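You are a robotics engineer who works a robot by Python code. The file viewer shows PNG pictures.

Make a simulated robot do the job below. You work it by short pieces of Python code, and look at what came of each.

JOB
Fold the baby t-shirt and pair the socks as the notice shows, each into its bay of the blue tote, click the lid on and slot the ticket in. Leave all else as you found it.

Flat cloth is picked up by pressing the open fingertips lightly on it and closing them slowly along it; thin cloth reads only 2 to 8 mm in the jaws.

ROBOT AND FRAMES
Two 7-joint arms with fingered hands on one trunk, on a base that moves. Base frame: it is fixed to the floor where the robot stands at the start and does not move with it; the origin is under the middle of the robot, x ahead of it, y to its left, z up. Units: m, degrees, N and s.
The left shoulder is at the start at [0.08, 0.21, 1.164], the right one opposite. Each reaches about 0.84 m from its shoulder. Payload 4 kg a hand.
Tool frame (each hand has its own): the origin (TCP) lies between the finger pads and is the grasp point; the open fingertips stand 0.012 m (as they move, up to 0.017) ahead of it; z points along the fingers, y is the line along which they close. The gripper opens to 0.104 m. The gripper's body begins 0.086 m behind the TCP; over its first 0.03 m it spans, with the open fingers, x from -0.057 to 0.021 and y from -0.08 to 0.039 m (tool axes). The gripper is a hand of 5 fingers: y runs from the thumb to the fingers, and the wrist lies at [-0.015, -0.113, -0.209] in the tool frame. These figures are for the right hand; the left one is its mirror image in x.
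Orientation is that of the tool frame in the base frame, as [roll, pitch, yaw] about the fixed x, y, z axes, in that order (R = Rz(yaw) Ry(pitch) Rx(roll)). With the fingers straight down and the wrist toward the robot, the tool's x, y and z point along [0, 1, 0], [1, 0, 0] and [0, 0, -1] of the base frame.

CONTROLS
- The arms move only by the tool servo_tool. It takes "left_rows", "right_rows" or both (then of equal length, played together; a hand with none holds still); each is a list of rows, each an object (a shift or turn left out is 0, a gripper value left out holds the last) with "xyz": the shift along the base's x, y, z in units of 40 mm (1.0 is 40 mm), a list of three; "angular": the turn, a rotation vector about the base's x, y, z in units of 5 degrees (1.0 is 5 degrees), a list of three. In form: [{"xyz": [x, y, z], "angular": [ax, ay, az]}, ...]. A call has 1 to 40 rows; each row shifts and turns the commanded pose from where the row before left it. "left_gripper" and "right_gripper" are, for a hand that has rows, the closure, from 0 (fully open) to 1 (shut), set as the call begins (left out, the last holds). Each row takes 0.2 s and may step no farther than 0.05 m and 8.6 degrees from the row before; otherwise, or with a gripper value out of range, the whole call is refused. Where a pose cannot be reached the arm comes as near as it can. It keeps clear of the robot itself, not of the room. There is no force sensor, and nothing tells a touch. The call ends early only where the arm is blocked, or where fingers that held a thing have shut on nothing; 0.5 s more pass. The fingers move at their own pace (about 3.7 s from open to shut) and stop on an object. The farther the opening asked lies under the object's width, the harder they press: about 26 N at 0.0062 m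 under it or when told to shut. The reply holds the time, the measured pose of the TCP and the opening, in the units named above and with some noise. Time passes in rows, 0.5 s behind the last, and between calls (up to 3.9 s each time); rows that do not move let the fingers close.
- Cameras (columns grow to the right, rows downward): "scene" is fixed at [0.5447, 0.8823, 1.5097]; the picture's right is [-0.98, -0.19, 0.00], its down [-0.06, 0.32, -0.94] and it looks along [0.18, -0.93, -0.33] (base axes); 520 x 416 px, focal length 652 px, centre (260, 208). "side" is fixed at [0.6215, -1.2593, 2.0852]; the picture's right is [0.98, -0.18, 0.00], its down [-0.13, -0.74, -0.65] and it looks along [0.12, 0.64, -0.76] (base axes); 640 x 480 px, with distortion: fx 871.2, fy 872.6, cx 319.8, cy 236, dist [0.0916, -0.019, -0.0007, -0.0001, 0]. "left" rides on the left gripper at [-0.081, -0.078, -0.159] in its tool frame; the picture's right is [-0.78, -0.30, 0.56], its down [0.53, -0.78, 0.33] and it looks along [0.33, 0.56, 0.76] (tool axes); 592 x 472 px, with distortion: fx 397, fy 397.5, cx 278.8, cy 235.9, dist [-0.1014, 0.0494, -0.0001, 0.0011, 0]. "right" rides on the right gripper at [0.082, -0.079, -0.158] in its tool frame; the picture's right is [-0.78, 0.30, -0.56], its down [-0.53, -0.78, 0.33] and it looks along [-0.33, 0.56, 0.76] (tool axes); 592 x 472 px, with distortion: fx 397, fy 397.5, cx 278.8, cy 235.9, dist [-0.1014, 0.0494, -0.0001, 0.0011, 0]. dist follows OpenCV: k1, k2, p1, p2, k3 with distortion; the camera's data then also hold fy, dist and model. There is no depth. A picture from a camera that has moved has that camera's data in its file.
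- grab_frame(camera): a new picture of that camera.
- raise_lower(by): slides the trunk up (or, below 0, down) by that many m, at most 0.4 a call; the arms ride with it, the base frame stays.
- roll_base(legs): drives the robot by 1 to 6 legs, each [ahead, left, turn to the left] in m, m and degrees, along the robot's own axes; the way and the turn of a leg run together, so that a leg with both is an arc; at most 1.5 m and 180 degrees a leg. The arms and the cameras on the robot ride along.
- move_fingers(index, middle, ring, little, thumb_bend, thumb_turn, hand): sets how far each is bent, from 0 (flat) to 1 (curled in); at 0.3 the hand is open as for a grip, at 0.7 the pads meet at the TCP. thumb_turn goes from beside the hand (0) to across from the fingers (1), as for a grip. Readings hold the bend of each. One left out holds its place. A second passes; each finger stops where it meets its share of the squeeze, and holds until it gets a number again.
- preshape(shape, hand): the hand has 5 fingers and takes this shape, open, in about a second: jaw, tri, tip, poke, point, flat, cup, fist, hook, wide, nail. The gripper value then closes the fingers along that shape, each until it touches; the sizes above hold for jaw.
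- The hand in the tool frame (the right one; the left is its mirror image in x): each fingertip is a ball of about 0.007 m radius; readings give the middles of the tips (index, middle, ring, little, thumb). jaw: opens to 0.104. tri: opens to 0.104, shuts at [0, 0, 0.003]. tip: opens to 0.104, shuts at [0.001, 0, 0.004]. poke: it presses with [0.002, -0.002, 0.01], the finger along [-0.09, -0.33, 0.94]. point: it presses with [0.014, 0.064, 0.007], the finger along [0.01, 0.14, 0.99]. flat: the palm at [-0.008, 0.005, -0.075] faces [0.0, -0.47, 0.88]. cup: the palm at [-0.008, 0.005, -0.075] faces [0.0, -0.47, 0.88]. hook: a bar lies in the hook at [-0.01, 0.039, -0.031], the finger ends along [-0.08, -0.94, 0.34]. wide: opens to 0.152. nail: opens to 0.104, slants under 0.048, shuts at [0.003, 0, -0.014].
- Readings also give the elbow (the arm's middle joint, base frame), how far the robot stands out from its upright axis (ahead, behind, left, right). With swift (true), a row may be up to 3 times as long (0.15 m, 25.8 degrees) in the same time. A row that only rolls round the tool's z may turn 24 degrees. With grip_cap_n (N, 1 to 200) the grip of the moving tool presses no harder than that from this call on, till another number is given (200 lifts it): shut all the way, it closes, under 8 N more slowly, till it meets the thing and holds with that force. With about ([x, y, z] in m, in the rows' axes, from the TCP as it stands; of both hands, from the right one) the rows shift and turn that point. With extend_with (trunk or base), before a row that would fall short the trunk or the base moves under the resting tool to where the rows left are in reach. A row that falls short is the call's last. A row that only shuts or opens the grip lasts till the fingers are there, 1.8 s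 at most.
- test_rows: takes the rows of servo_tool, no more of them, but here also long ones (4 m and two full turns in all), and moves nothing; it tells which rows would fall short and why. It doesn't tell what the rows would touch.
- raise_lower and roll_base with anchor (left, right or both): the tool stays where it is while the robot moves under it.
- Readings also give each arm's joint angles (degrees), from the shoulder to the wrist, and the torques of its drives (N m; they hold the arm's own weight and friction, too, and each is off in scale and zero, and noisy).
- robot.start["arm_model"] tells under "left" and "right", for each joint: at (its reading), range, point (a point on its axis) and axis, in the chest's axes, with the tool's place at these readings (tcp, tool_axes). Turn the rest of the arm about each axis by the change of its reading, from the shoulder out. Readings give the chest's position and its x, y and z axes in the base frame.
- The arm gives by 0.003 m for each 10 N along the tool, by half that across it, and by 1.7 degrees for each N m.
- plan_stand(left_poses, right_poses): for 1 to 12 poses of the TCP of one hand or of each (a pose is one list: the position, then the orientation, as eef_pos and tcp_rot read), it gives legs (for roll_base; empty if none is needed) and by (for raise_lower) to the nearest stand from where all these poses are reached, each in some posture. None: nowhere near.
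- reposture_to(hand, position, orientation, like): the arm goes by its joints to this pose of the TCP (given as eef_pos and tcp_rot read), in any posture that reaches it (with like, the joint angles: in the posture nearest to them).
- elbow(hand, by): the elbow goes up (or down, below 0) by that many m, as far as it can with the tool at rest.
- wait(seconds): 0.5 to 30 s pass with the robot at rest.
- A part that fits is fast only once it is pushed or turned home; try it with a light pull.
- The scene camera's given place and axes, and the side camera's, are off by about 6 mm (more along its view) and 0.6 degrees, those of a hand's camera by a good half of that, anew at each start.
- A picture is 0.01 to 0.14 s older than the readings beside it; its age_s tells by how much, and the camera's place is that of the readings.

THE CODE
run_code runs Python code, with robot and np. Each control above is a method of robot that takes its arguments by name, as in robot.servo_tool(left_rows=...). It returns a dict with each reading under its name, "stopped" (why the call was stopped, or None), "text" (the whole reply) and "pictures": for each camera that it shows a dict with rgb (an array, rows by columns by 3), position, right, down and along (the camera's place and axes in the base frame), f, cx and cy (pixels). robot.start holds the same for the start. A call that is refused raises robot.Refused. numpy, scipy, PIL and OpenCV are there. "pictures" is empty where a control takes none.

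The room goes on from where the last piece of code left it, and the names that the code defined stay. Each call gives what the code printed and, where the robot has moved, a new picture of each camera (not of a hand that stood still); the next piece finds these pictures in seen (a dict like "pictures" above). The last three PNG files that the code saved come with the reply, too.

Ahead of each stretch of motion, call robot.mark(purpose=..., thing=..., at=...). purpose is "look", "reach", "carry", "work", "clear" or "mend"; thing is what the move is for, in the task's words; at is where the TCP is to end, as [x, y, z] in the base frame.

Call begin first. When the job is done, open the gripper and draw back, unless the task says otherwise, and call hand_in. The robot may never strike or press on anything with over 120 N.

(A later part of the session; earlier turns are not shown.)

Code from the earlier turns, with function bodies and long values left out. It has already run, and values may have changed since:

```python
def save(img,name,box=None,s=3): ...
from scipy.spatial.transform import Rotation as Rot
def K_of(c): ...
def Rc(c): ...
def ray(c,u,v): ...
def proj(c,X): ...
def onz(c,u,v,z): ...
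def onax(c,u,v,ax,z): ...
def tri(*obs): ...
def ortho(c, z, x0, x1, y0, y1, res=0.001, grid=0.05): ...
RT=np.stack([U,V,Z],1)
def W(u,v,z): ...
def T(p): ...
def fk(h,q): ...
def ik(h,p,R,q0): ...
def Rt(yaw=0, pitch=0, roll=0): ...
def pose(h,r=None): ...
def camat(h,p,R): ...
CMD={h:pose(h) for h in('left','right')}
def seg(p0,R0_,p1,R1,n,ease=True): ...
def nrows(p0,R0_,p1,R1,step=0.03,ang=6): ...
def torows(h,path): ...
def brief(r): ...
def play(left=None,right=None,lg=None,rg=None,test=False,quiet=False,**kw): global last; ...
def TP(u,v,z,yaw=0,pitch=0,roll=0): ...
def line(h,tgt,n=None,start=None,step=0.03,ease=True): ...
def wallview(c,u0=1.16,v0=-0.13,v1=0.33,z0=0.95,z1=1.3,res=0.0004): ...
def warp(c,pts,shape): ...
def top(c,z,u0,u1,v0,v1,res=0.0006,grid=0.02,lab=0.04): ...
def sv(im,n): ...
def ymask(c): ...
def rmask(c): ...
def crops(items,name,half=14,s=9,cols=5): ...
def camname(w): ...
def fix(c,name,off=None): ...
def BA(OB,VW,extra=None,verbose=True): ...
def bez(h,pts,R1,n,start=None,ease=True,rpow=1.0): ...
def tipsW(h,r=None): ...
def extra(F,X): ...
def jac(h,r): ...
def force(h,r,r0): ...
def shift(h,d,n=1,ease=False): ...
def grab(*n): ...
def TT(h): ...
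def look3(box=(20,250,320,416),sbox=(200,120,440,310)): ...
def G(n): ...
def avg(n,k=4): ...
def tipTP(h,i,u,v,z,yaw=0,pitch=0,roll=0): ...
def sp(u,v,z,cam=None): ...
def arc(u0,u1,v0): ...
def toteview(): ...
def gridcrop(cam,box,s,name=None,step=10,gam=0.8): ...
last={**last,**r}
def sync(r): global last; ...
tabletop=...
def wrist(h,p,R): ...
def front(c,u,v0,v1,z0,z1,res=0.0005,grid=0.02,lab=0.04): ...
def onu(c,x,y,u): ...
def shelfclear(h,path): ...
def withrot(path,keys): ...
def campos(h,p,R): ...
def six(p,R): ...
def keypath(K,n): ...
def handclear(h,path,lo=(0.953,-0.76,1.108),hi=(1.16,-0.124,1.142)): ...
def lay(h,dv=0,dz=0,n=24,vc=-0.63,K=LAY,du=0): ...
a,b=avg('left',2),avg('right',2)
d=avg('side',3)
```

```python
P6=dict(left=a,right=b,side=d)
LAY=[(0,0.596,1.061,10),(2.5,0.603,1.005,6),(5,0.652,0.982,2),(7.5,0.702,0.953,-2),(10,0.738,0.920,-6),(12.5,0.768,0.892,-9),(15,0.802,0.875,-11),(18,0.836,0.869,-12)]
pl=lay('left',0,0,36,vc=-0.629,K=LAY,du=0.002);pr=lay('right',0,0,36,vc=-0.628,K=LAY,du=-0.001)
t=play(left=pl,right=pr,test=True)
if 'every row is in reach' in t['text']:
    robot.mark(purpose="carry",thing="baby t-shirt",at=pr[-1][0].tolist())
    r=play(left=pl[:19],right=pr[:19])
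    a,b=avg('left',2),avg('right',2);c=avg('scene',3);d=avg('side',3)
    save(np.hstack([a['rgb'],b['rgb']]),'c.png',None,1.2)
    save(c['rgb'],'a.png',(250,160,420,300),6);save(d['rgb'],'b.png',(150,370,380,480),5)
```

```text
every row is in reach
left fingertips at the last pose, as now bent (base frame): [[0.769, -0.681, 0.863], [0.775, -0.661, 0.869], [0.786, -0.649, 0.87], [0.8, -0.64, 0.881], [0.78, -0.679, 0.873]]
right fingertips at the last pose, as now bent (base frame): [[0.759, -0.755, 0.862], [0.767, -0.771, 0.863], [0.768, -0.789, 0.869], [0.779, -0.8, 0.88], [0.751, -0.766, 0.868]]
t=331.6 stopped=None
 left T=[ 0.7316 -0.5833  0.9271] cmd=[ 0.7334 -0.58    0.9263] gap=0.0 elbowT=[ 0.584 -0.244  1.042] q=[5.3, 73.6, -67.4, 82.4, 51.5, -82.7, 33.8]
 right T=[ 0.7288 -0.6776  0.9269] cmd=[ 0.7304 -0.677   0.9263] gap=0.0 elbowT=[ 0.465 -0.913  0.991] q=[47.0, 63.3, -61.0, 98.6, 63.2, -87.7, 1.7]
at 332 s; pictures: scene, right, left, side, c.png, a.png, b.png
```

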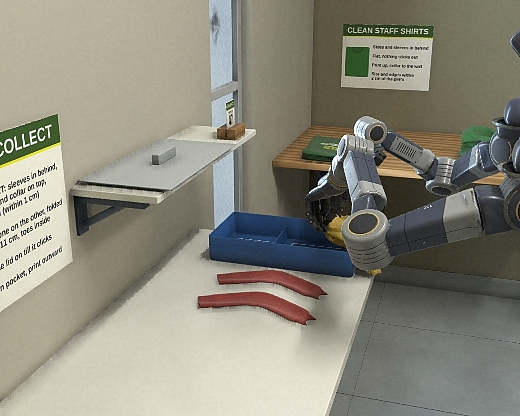

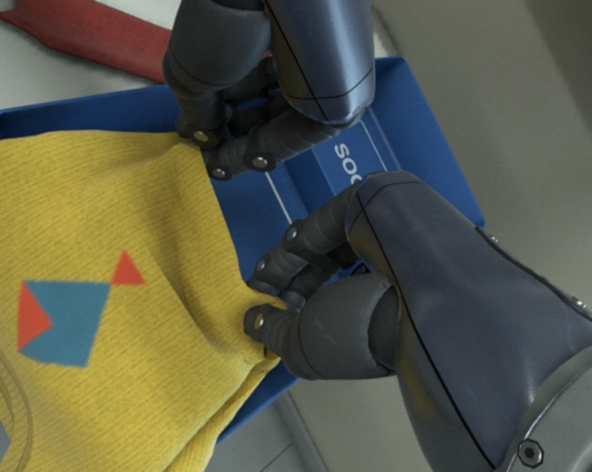

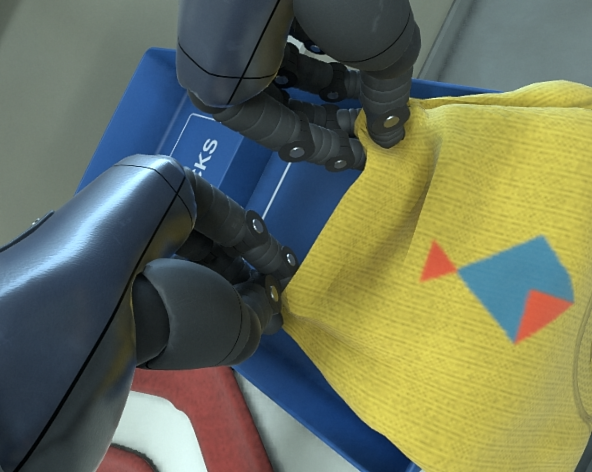

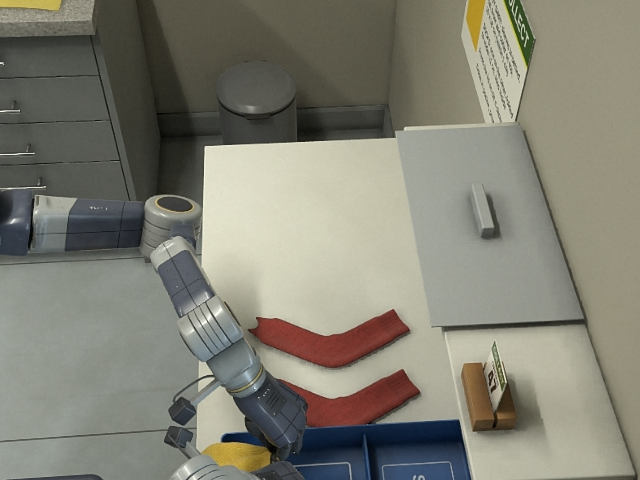

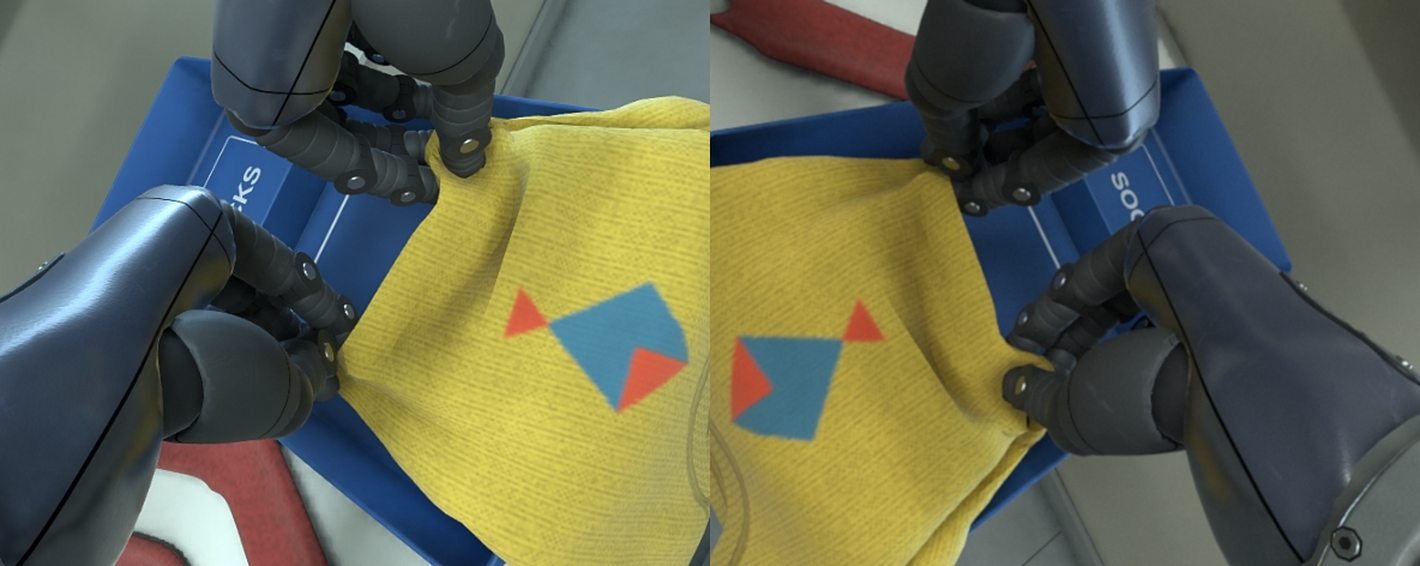

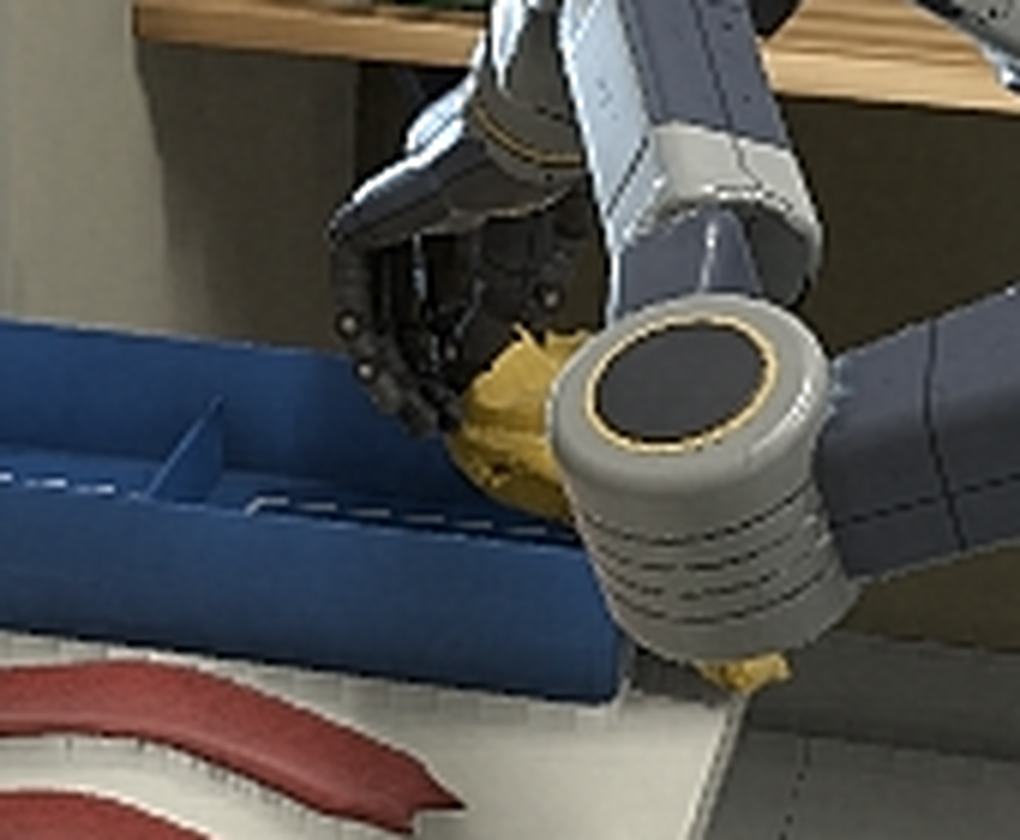

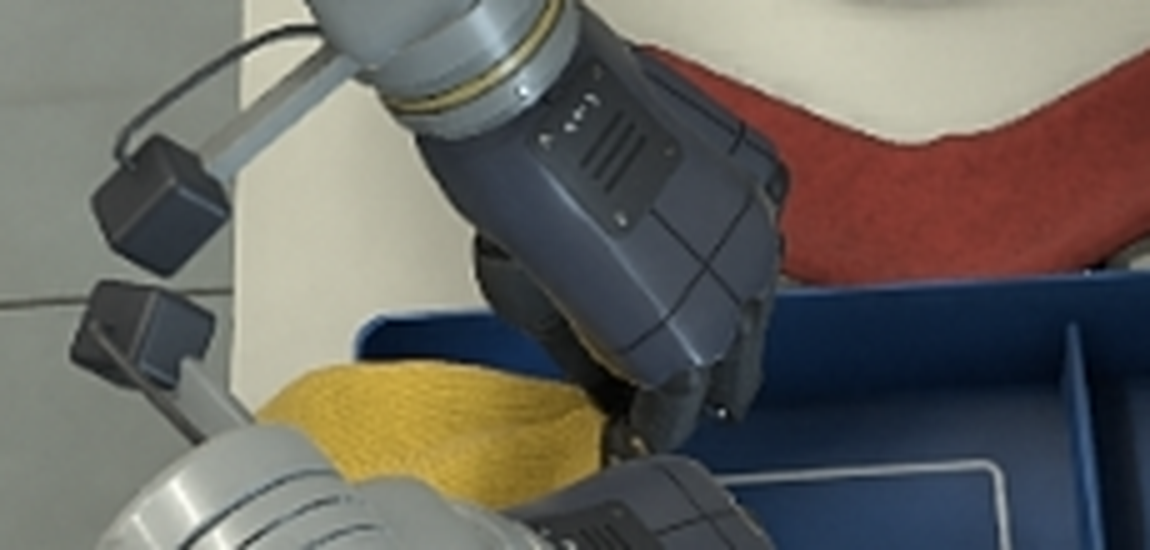

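```python
robot.mark(purpose="carry",thing="baby t-shirt",at=pr[-1][0].tolist())
r=play(left=pl[19:],right=pr[19:])
def bay(z=0.845):
    a,b=avg('left',3),avg('right',3)
    sv(np.hstack([top(a,z,0.63,0.90,-0.745,-0.515,res=0.00035),top(b,z,0.63,0.90,-0.745,-0.515,res=0.00035)]),'a.png')
    save(np.hstack([a['rgb'],b['rgb']]),'c.png',None,1.2);return a,b
a,b=bay();d=avg('side',3);save(d['rgb'],'b.png',(200,400,400,480),6)
```

```text
t=335.6 stopped=None
 left T=[ 0.8361 -0.584   0.8704] cmd=[ 0.838 -0.58   0.869] gap=0.0 elbowT=[ 0.591 -0.308  1.055] q=[-7.2, 76.5, -64.0, 43.1, 56.8, -72.2, 11.2]
 right T=[ 0.834  -0.6774  0.87  ] cmd=[ 0.835 -0.677  0.869] gap=0.0 elbowT=[ 0.527 -0.864  1.018] q=[30.5, 69.0, -62.2, 64.6, 63.1, -78.8, -10.5]
at 336 s; pictures: scene, right, left, side, a.png, c.png, b.png
```

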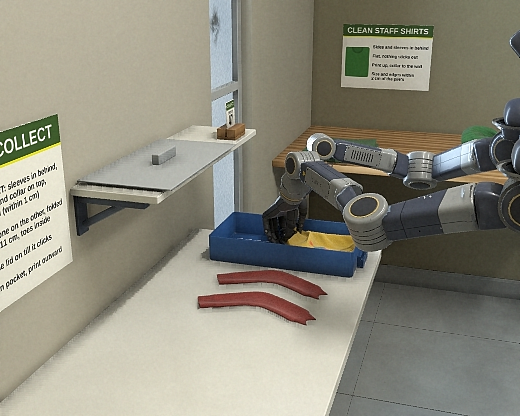

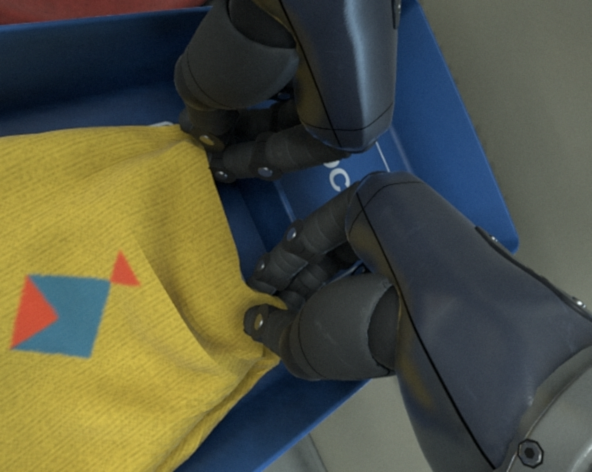

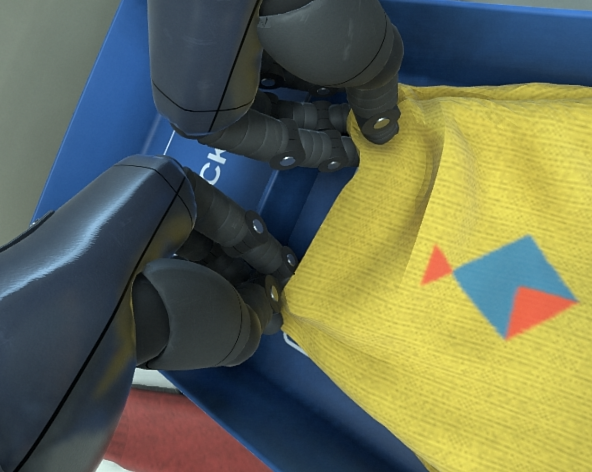

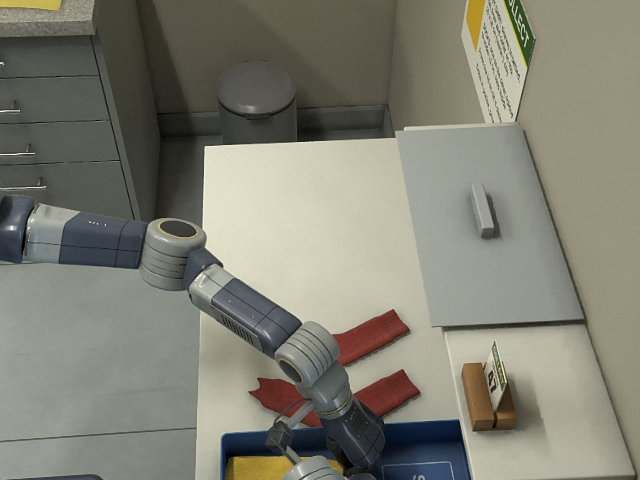

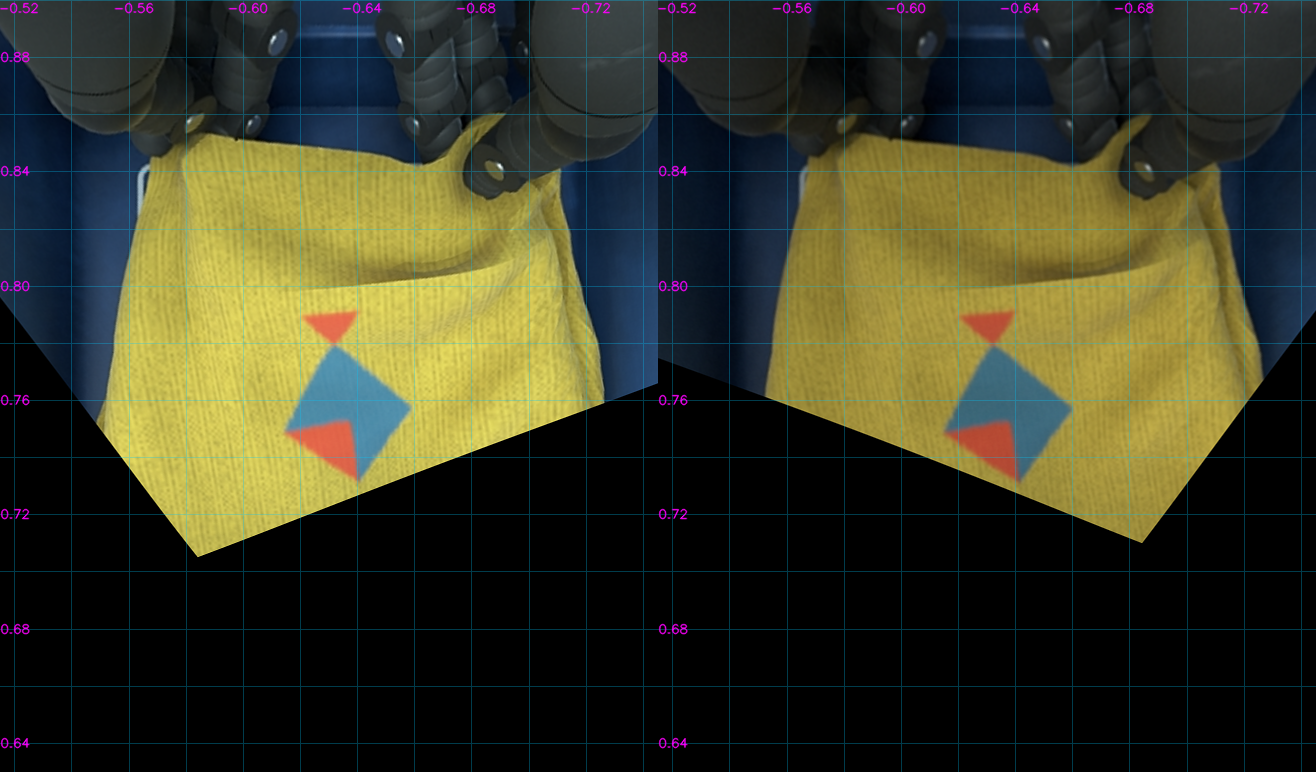

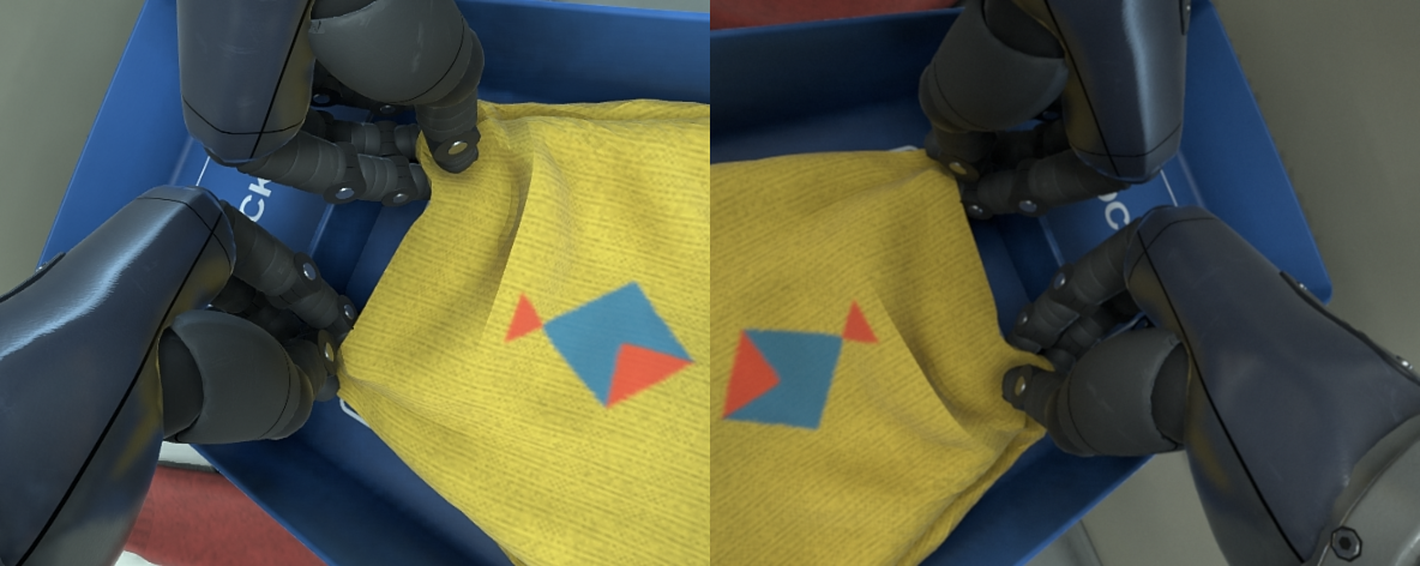

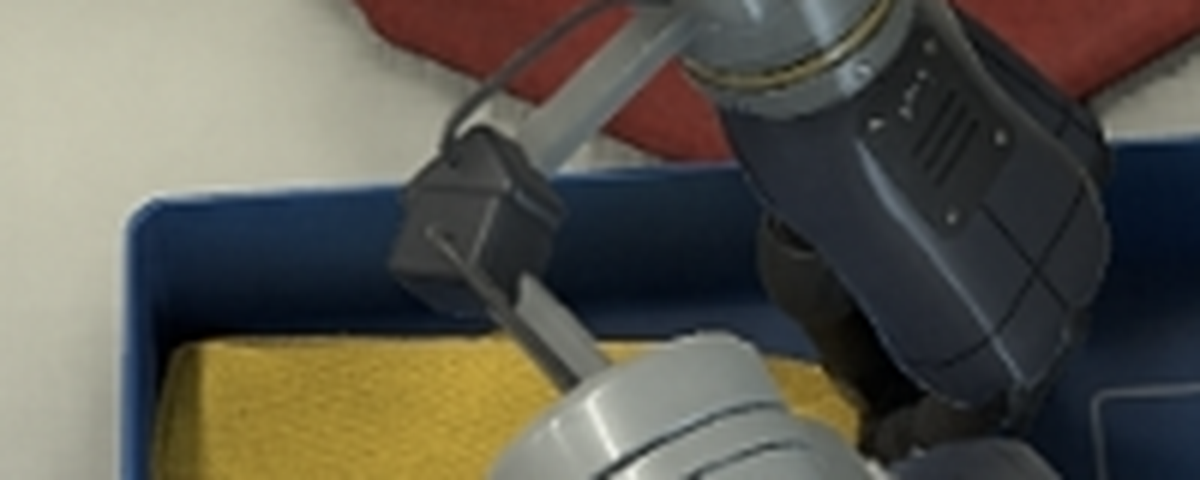

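```python
K=[(0,0.836,0.869,-12),(4,0.805,0.93,-4),(9,0.76,1.02,6),(14,0.735,1.095,14)]
pl=lay('left',0,0,16,vc=-0.629,K=K,du=0.002);pr=lay('right',0,0,16,vc=-0.628,K=K,du=-0.001)
t=play(left=pl,right=pr,test=True)
if 'every row is in reach' in t['text']:
    robot.mark(purpose="mend",thing="baby t-shirt",at=pr[-1][0].tolist())
    r=play(left=pl,right=pr)
    a,b=avg('left',2),avg('right',2);c=avg('scene',3);d=avg('side',3)
    save(np.hstack([a['rgb'],b['rgb']]),'c.png',None,1.2)
    save(c['rgb'],'a.png',(250,130,420,300),5);save(d['rgb'],'b.png',(150,320,380,480),5)
```

```text
every row is in reach
left fingertips at the last pose, as now bent (base frame): [[0.67, -0.671, 1.093], [0.675, -0.65, 1.094], [0.685, -0.638, 1.095], [0.695, -0.625, 1.108], [0.677, -0.666, 1.105]]
right fingertips at the last pose, as now bent (base frame): [[0.66, -0.743, 1.093], [0.667, -0.759, 1.093], [0.667, -0.778, 1.095], [0.674, -0.791, 1.107], [0.652, -0.754, 1.093]]
t=339.3 stopped=None
 left T=[ 0.7355 -0.5823  1.0952] cmd=[ 0.737 -0.58   1.095] gap=0.0 elbowT=[ 0.595 -0.227  1.105] q=[8.8, 86.6, -56.5, 92.5, 52.3, -84.6, 37.8]
 right T=[ 0.732  -0.6781  1.0956] cmd=[ 0.734 -0.677  1.095] gap=0.0 elbowT=[ 0.48  -0.931  1.044] q=[48.0, 75.4, -42.0, 102.5, 75.0, -88.4, 5.5]
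at 341 s; pictures: scene, right, left, side, c.png, a.png, b.png
```

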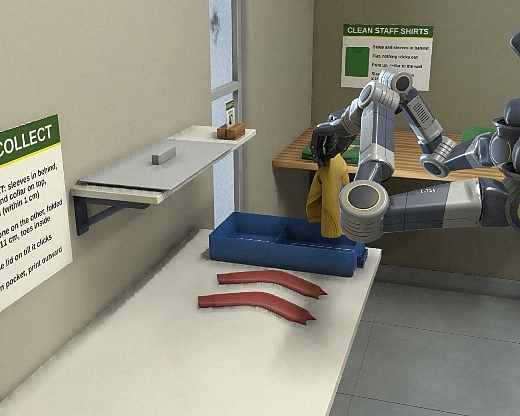

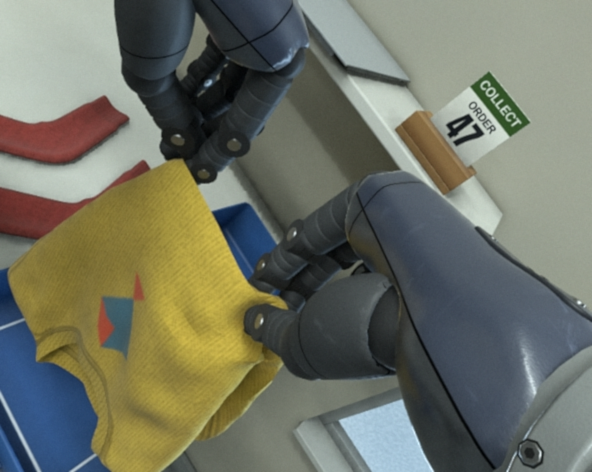

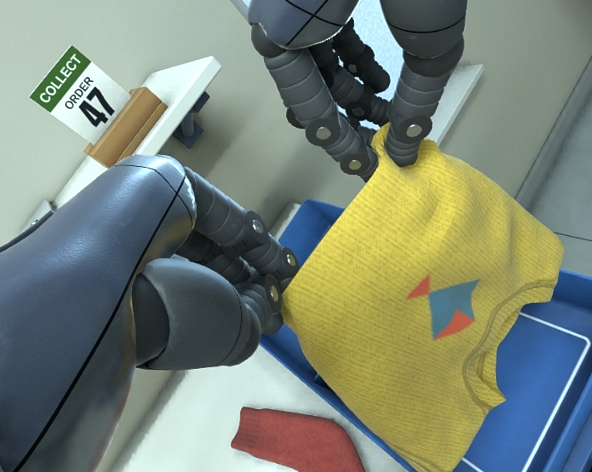

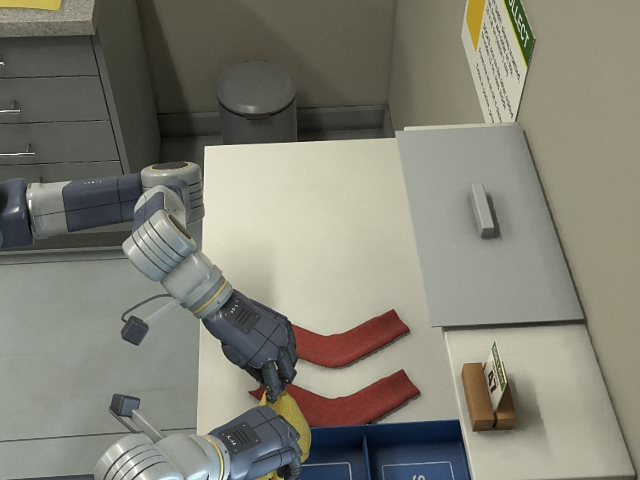

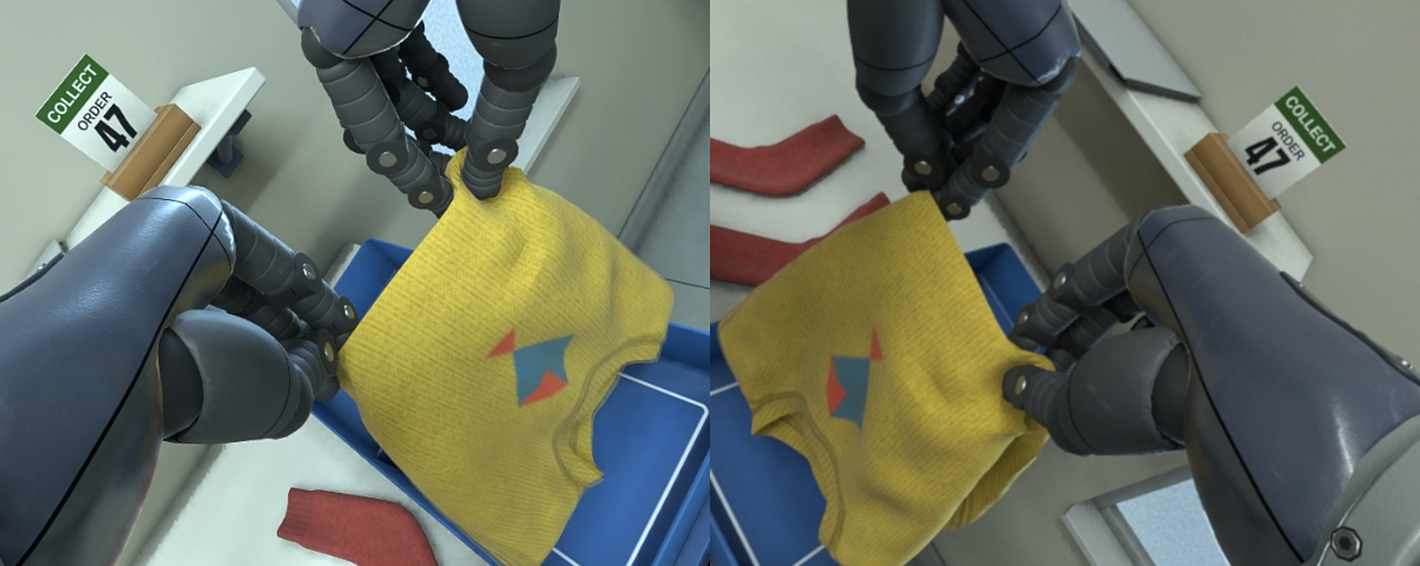

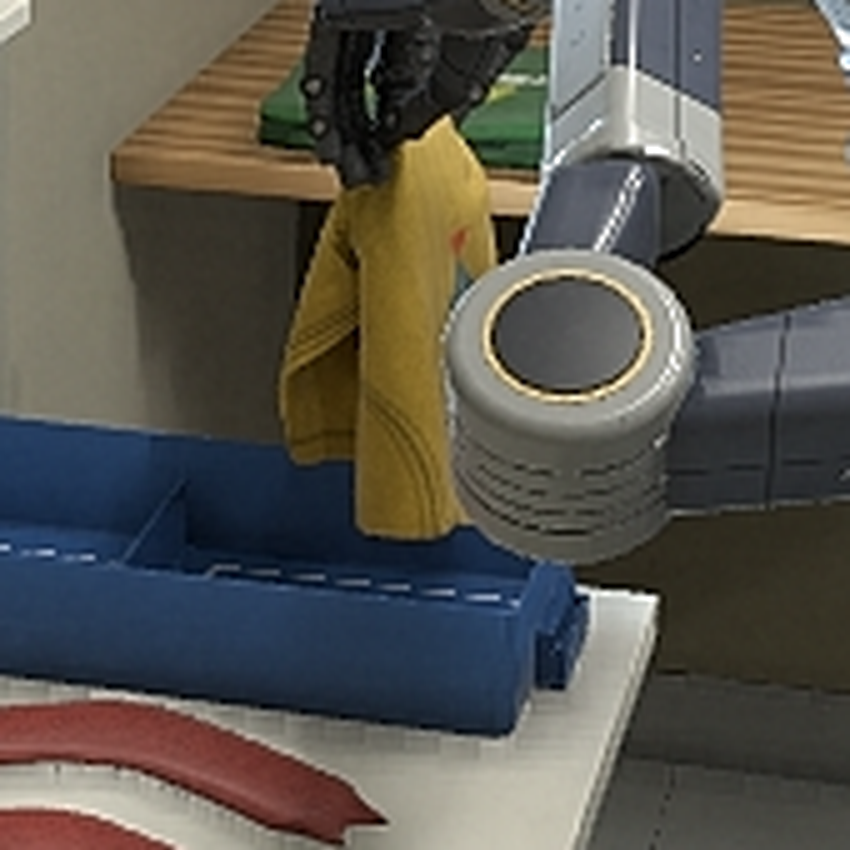

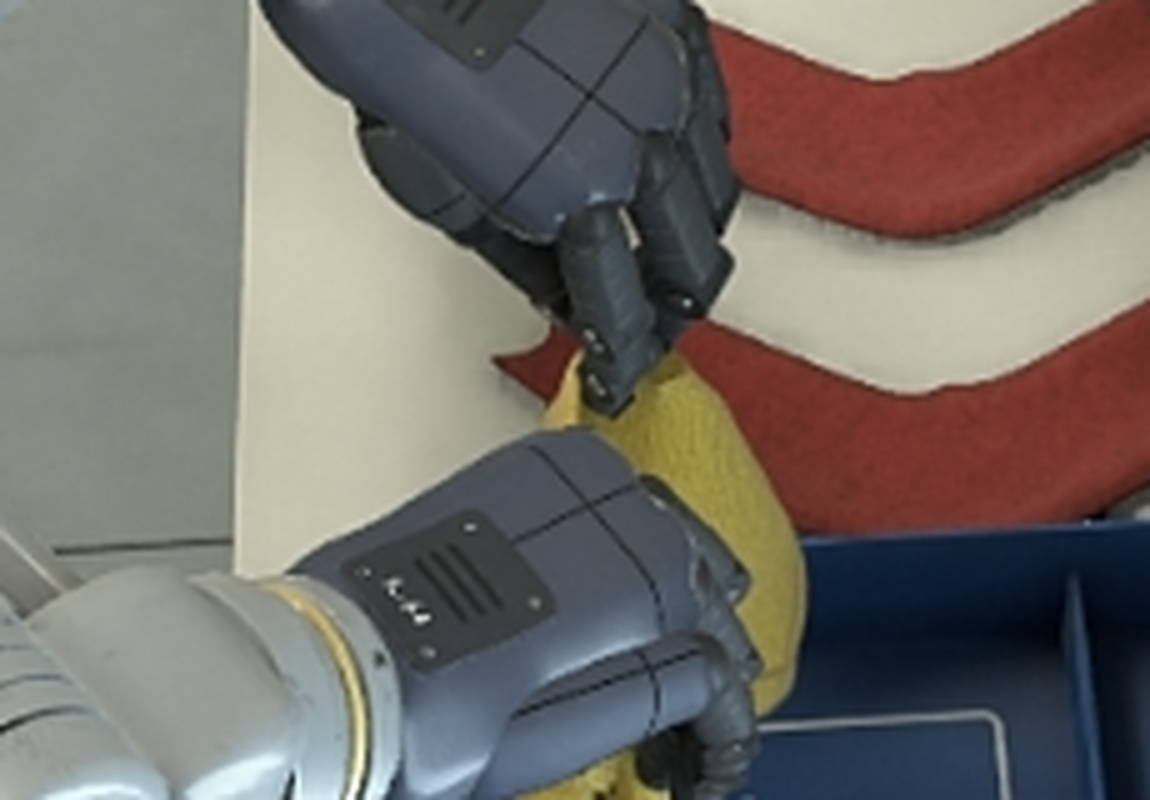

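```python
P7=dict(left=avg('left',6),right=avg('right',6),side=avg('side',6))
robot.mark(purpose="mend",thing="baby t-shirt",at=W(0.84,0.0,0.855).tolist())
sync(robot.roll_base(legs=[[0.088,0.455,0]]))
c0=(T(CMD['left'][0])+T(CMD['right'][0]))/2
def pair(K,n,sep=0.0485,yaw=35):
    return [keypath([(t,u,v+s*sep,z,-s*yaw,p,0) for t,u,v,z,p in K],n) for s in(1,-1)]
K=[(0,*c0,14),(5,0.87,-0.02,1.085,14),(9,0.99,0.05,1.05,14),(12,1.035,0.05,1.018,13),(14,1.02,0.05,0.99,12),(20,0.925,0.05,0.905,8),(25,0.845,0.05,0.853,6)]
pl,pr=pair(K,36)
print(handclear('right',pr),handclear('left',pl))
t=play(left=pl,right=pr,test=True)
if 'every row is in reach' in t['text'] and handclear('right',pr)>0.01:
    r=play(left=pl,right=pr)
    a,b,d=tabletop(0.835)
```

```text
t=343.7 stopped=None
 left T=[ 0.8242 -0.1217  1.0957] cmd=[ 0.8242 -0.1217  1.0957] gap=0.0 elbowT=[0.681 0.234 1.105] q=[8.8, 86.6, -56.4, 92.5, 52.4, -84.7, 37.8]
 right T=[ 0.8218 -0.2175  1.0952] cmd=[ 0.8218 -0.2175  1.0952] gap=0.0 elbowT=[ 0.57  -0.47   1.043] q=[48.0, 75.2, -41.9, 102.4, 75.1, -88.3, 5.4]
base [ 0.3113 -0.0397  0.    ] -6.3 [-0.509, 0.331]
0.001 0.086
every row is in reach
left fingertips at the last pose, as now bent (base frame): [[0.852, -0.005, 0.849], [0.858, 0.015, 0.852], [0.869, 0.027, 0.853], [0.88, 0.038, 0.865], [0.862, -0.001, 0.861]]
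right fingertips at the last pose, as now bent (base frame): [[0.847, -0.078, 0.849], [0.854, -0.095, 0.849], [0.854, -0.113, 0.853], [0.862, -0.126, 0.866], [0.838, -0.09, 0.851]]
at 344 s; pictures: scene, right, left, side
```

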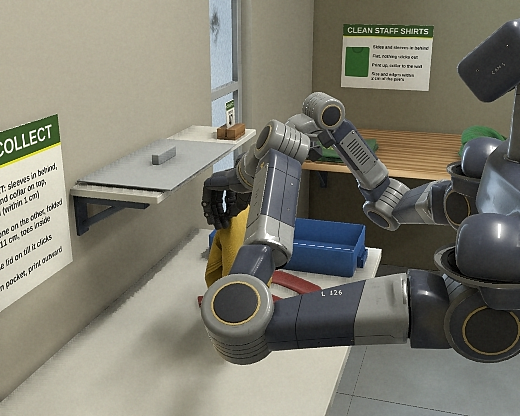

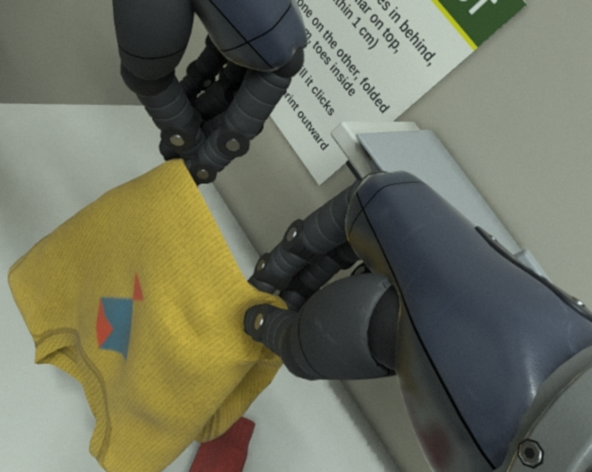

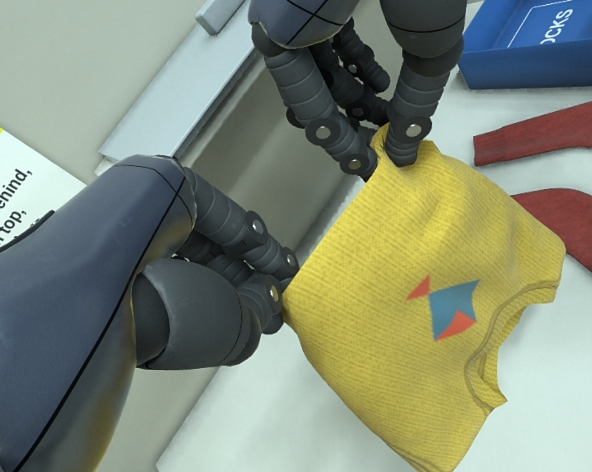

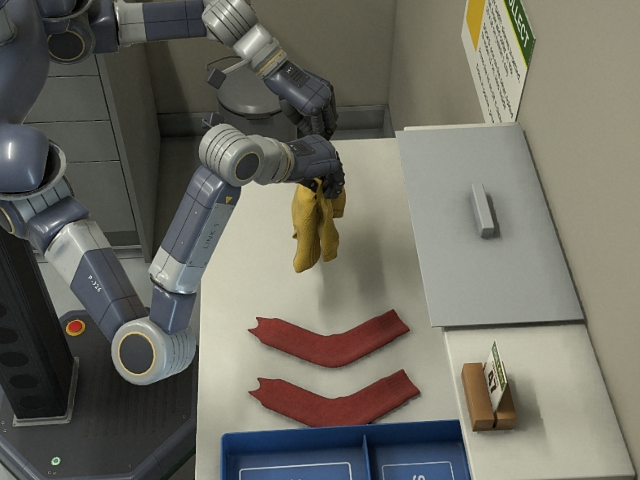

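```python
K=[(0,*c0,14),(5,0.86,-0.015,1.085,15),(9,0.98,0.06,1.05,19),(12,1.022,0.06,1.018,20),(14,1.008,0.06,0.99,18),(20,0.918,0.058,0.905,11),(25,0.838,0.056,0.853,6)]
pl,pr=pair(K,36)
print(handclear('right',pr),handclear('left',pl))
t=play(left=pl,right=pr,test=True)
if 'every row is in reach' in t['text'] and handclear('right',pr)>0.015:
    robot.mark(purpose="mend",thing="baby t-shirt",at=pr[-1][0].tolist())
    r=play(left=pl,right=pr)
    a,b,d=tabletop(0.835)
```

```text
0.015 0.086
every row is in reach
left fingertips at the last pose, as now bent (base frame): [[0.846, 0.002, 0.849], [0.852, 0.022, 0.852], [0.862, 0.034, 0.853], [0.873, 0.045, 0.865], [0.855, 0.005, 0.861]]
right fingertips at the last pose, as now bent (base frame): [[0.84, -0.071, 0.849], [0.847, -0.088, 0.849], [0.848, -0.106, 0.853], [0.855, -0.119, 0.866], [0.832, -0.083, 0.851]]
at 348 s; pictures: scene, side
```

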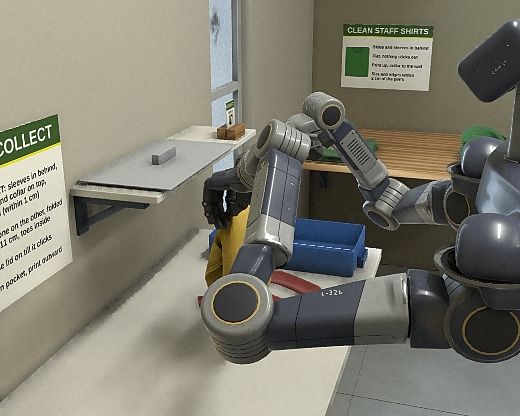

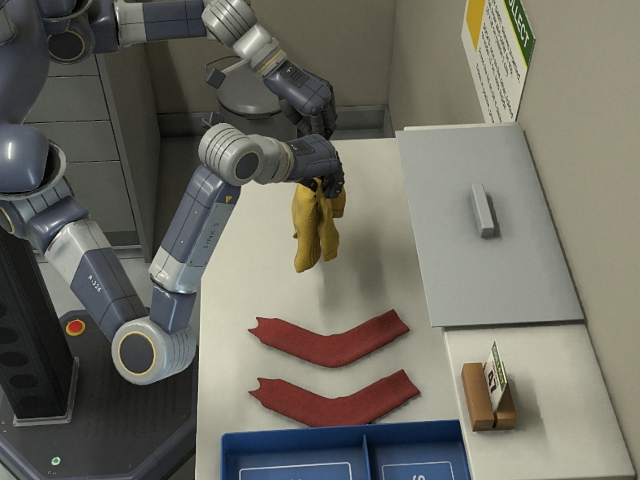

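```python
robot.mark(purpose="mend",thing="baby t-shirt",at=pr[-1][0].tolist())
r=play(left=pl,right=pr)
a,b,d=tabletop(0.835)
```

```text
t=355.9 stopped=None
 left T=[0.8373 0.1059 0.8544] cmd=[0.838  0.1045 0.853 ] gap=0.0 elbowT=[0.506 0.338 0.912] q=[49.8, 44.0, -64.9, 100.3, 48.2, -71.4, -5.6]
 right T=[0.8377 0.0104 0.8547] cmd=[0.838  0.0075 0.853 ] gap=0.0 elbowT=[ 0.617 -0.343  0.962] q=[18.1, 56.2, -72.5, 91.2, 34.6, -66.7, 29.5]
at 356 s; pictures: scene, right, left, side, c.png, a.png, b.png
```

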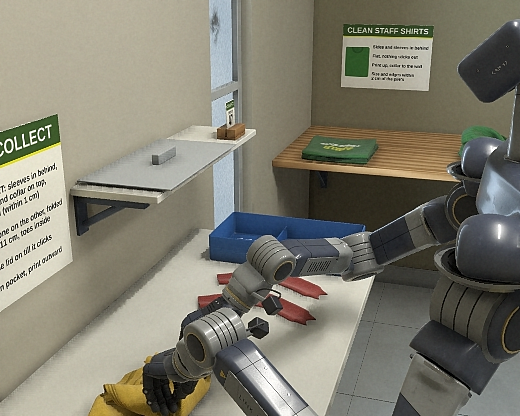

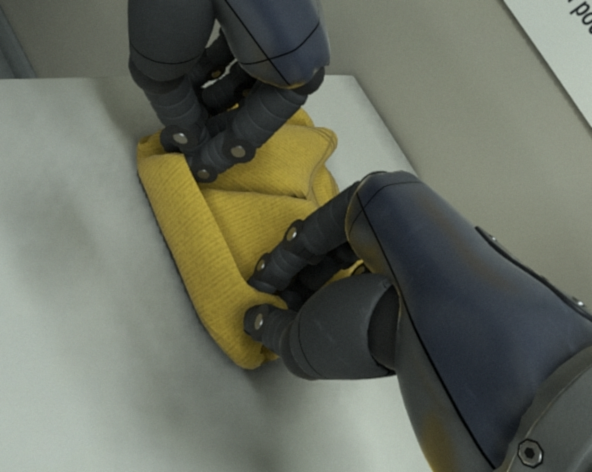

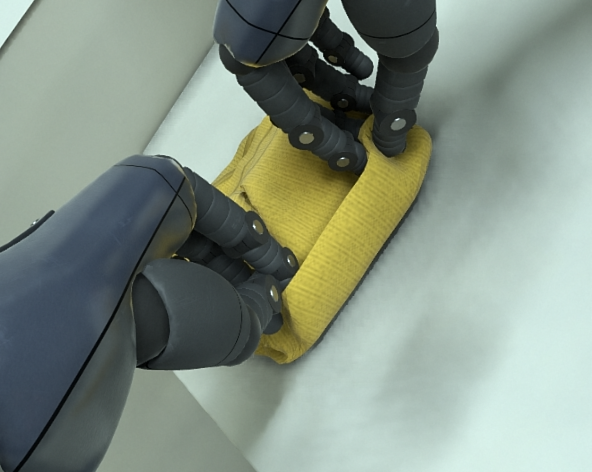

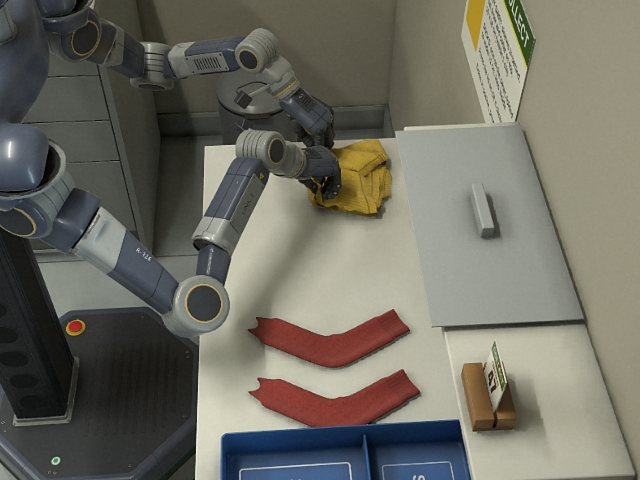

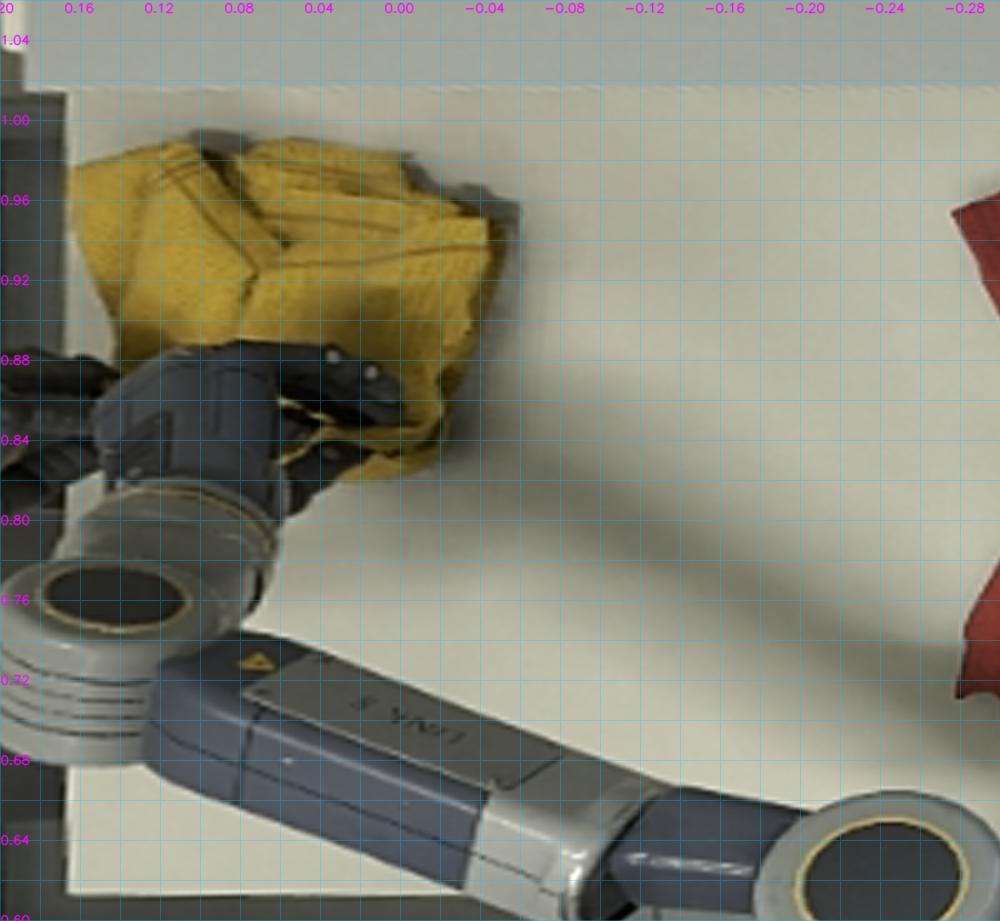

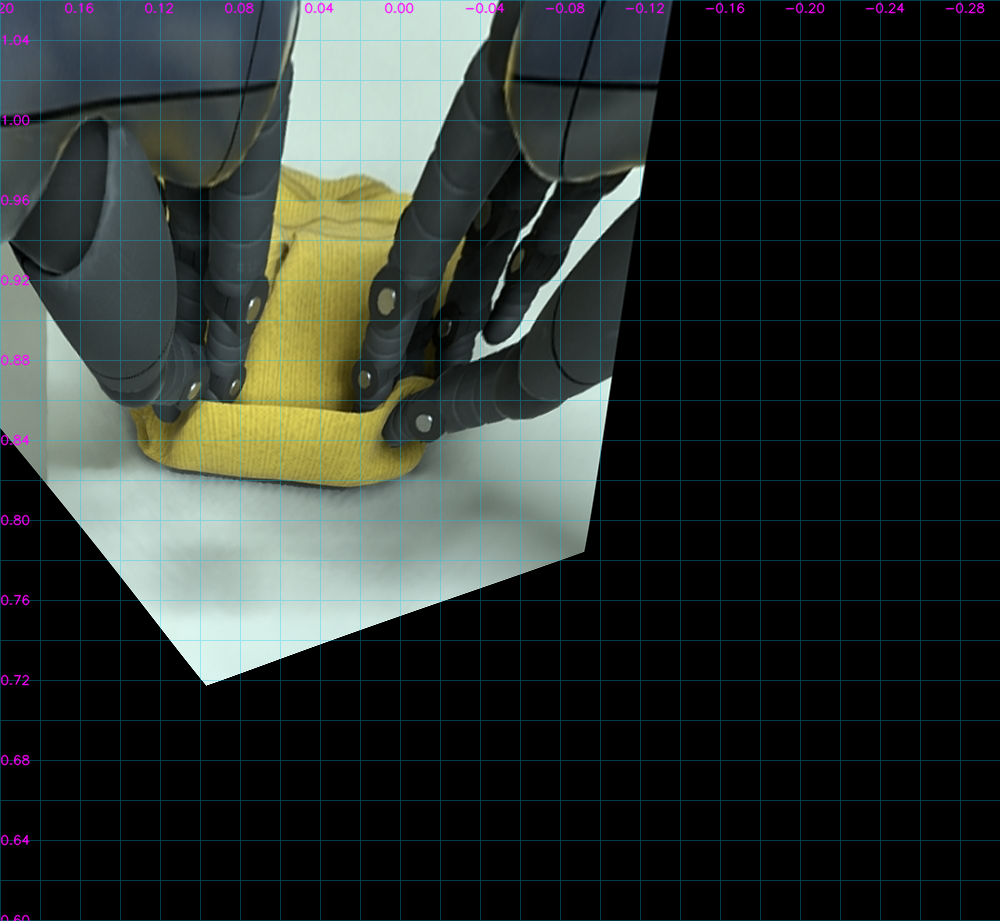

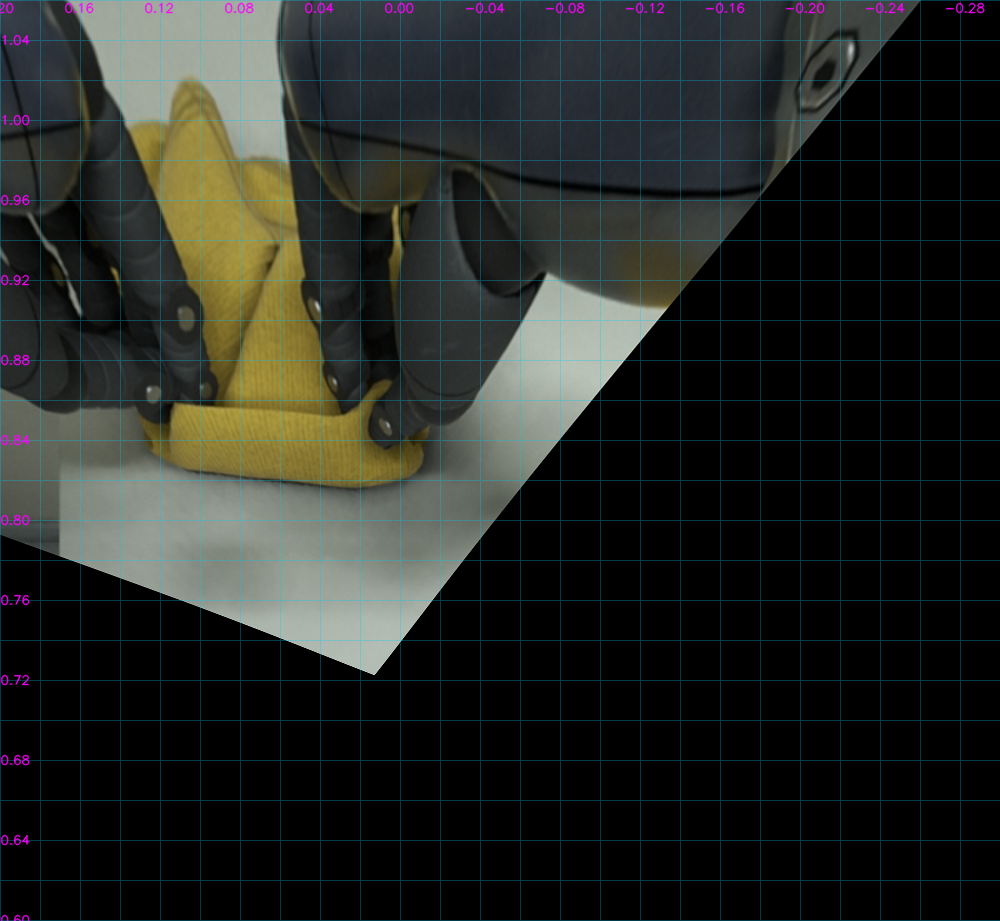

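```python
l1=TP(0.834,0.105,0.862,-35,6);r1=TP(0.834,0.007,0.862,35,6)
gl=TP(0.955,0.115,0.915,-40,0);gr=TP(0.93,-0.035,0.915,35,4)
pl=line('left',l1,n=5,ease=False)+bez('left',[W(0.835,0.108,0.91),W(0.90,0.115,0.925),gl[0]],gl[1],10,start=l1)
pr=line('right',r1,n=5,ease=False)+bez('right',[W(0.835,0.003,0.91),W(0.89,-0.025,0.925),gr[0]],gr[1],10,start=r1)
print(handclear('right',pr))
t=play(left=pl,right=pr,test=True)
if 'every row is in reach' in t['text'] and handclear('right',pr)>0.015:
    robot.mark(purpose="mend",thing="baby t-shirt",at=gr[0].tolist())
    r=play(left=pl,right=pr,lg=0.62,rg=0.62)
    a,b=avg('left',2),avg('right',2);d=avg('side',4);c=avg('scene',4)
    sv(np.hstack([top(x,0.84,0.78,1.04,-0.08,0.19,res=0.0004) for x in(a,b)]),'a.png');sv(top(d,0.84,0.78,1.04,-0.08,0.19,res=0.0004),'b.png')
    save(c['rgb'],'c.png',(70,330,230,416),8)
```

```text
0.045
every row is in reach
left fingertips at the last pose, as now bent (base frame): [[0.962, 0.0, 0.91], [0.97, 0.019, 0.914], [0.982, 0.03, 0.915], [0.995, 0.039, 0.927], [0.973, 0.002, 0.921]]
right fingertips at the last pose, as now bent (base frame): [[0.927, -0.124, 0.911], [0.934, -0.141, 0.912], [0.934, -0.159, 0.915], [0.943, -0.171, 0.927], [0.918, -0.135, 0.913]]
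t=359.8 stopped=None
 left T=[0.9549 0.1173 0.9151] cmd=[0.955 0.115 0.915] gap=0.0413 elbowT=[0.621 0.321 1.015] q=[29.4, 69.0, -54.6, 64.5, 65.3, -73.9, -17.7]
 right T=[ 0.9304 -0.0326  0.915 ] cmd=[ 0.93  -0.035  0.915] gap=0.0405 elbowT=[ 0.651 -0.337  1.016] q=[15.2, 68.7, -62.0, 72.4, 51.4, -67.6, 12.2]
at 360 s; pictures: scene, right, left, side, a.png, b.png, c.png
```

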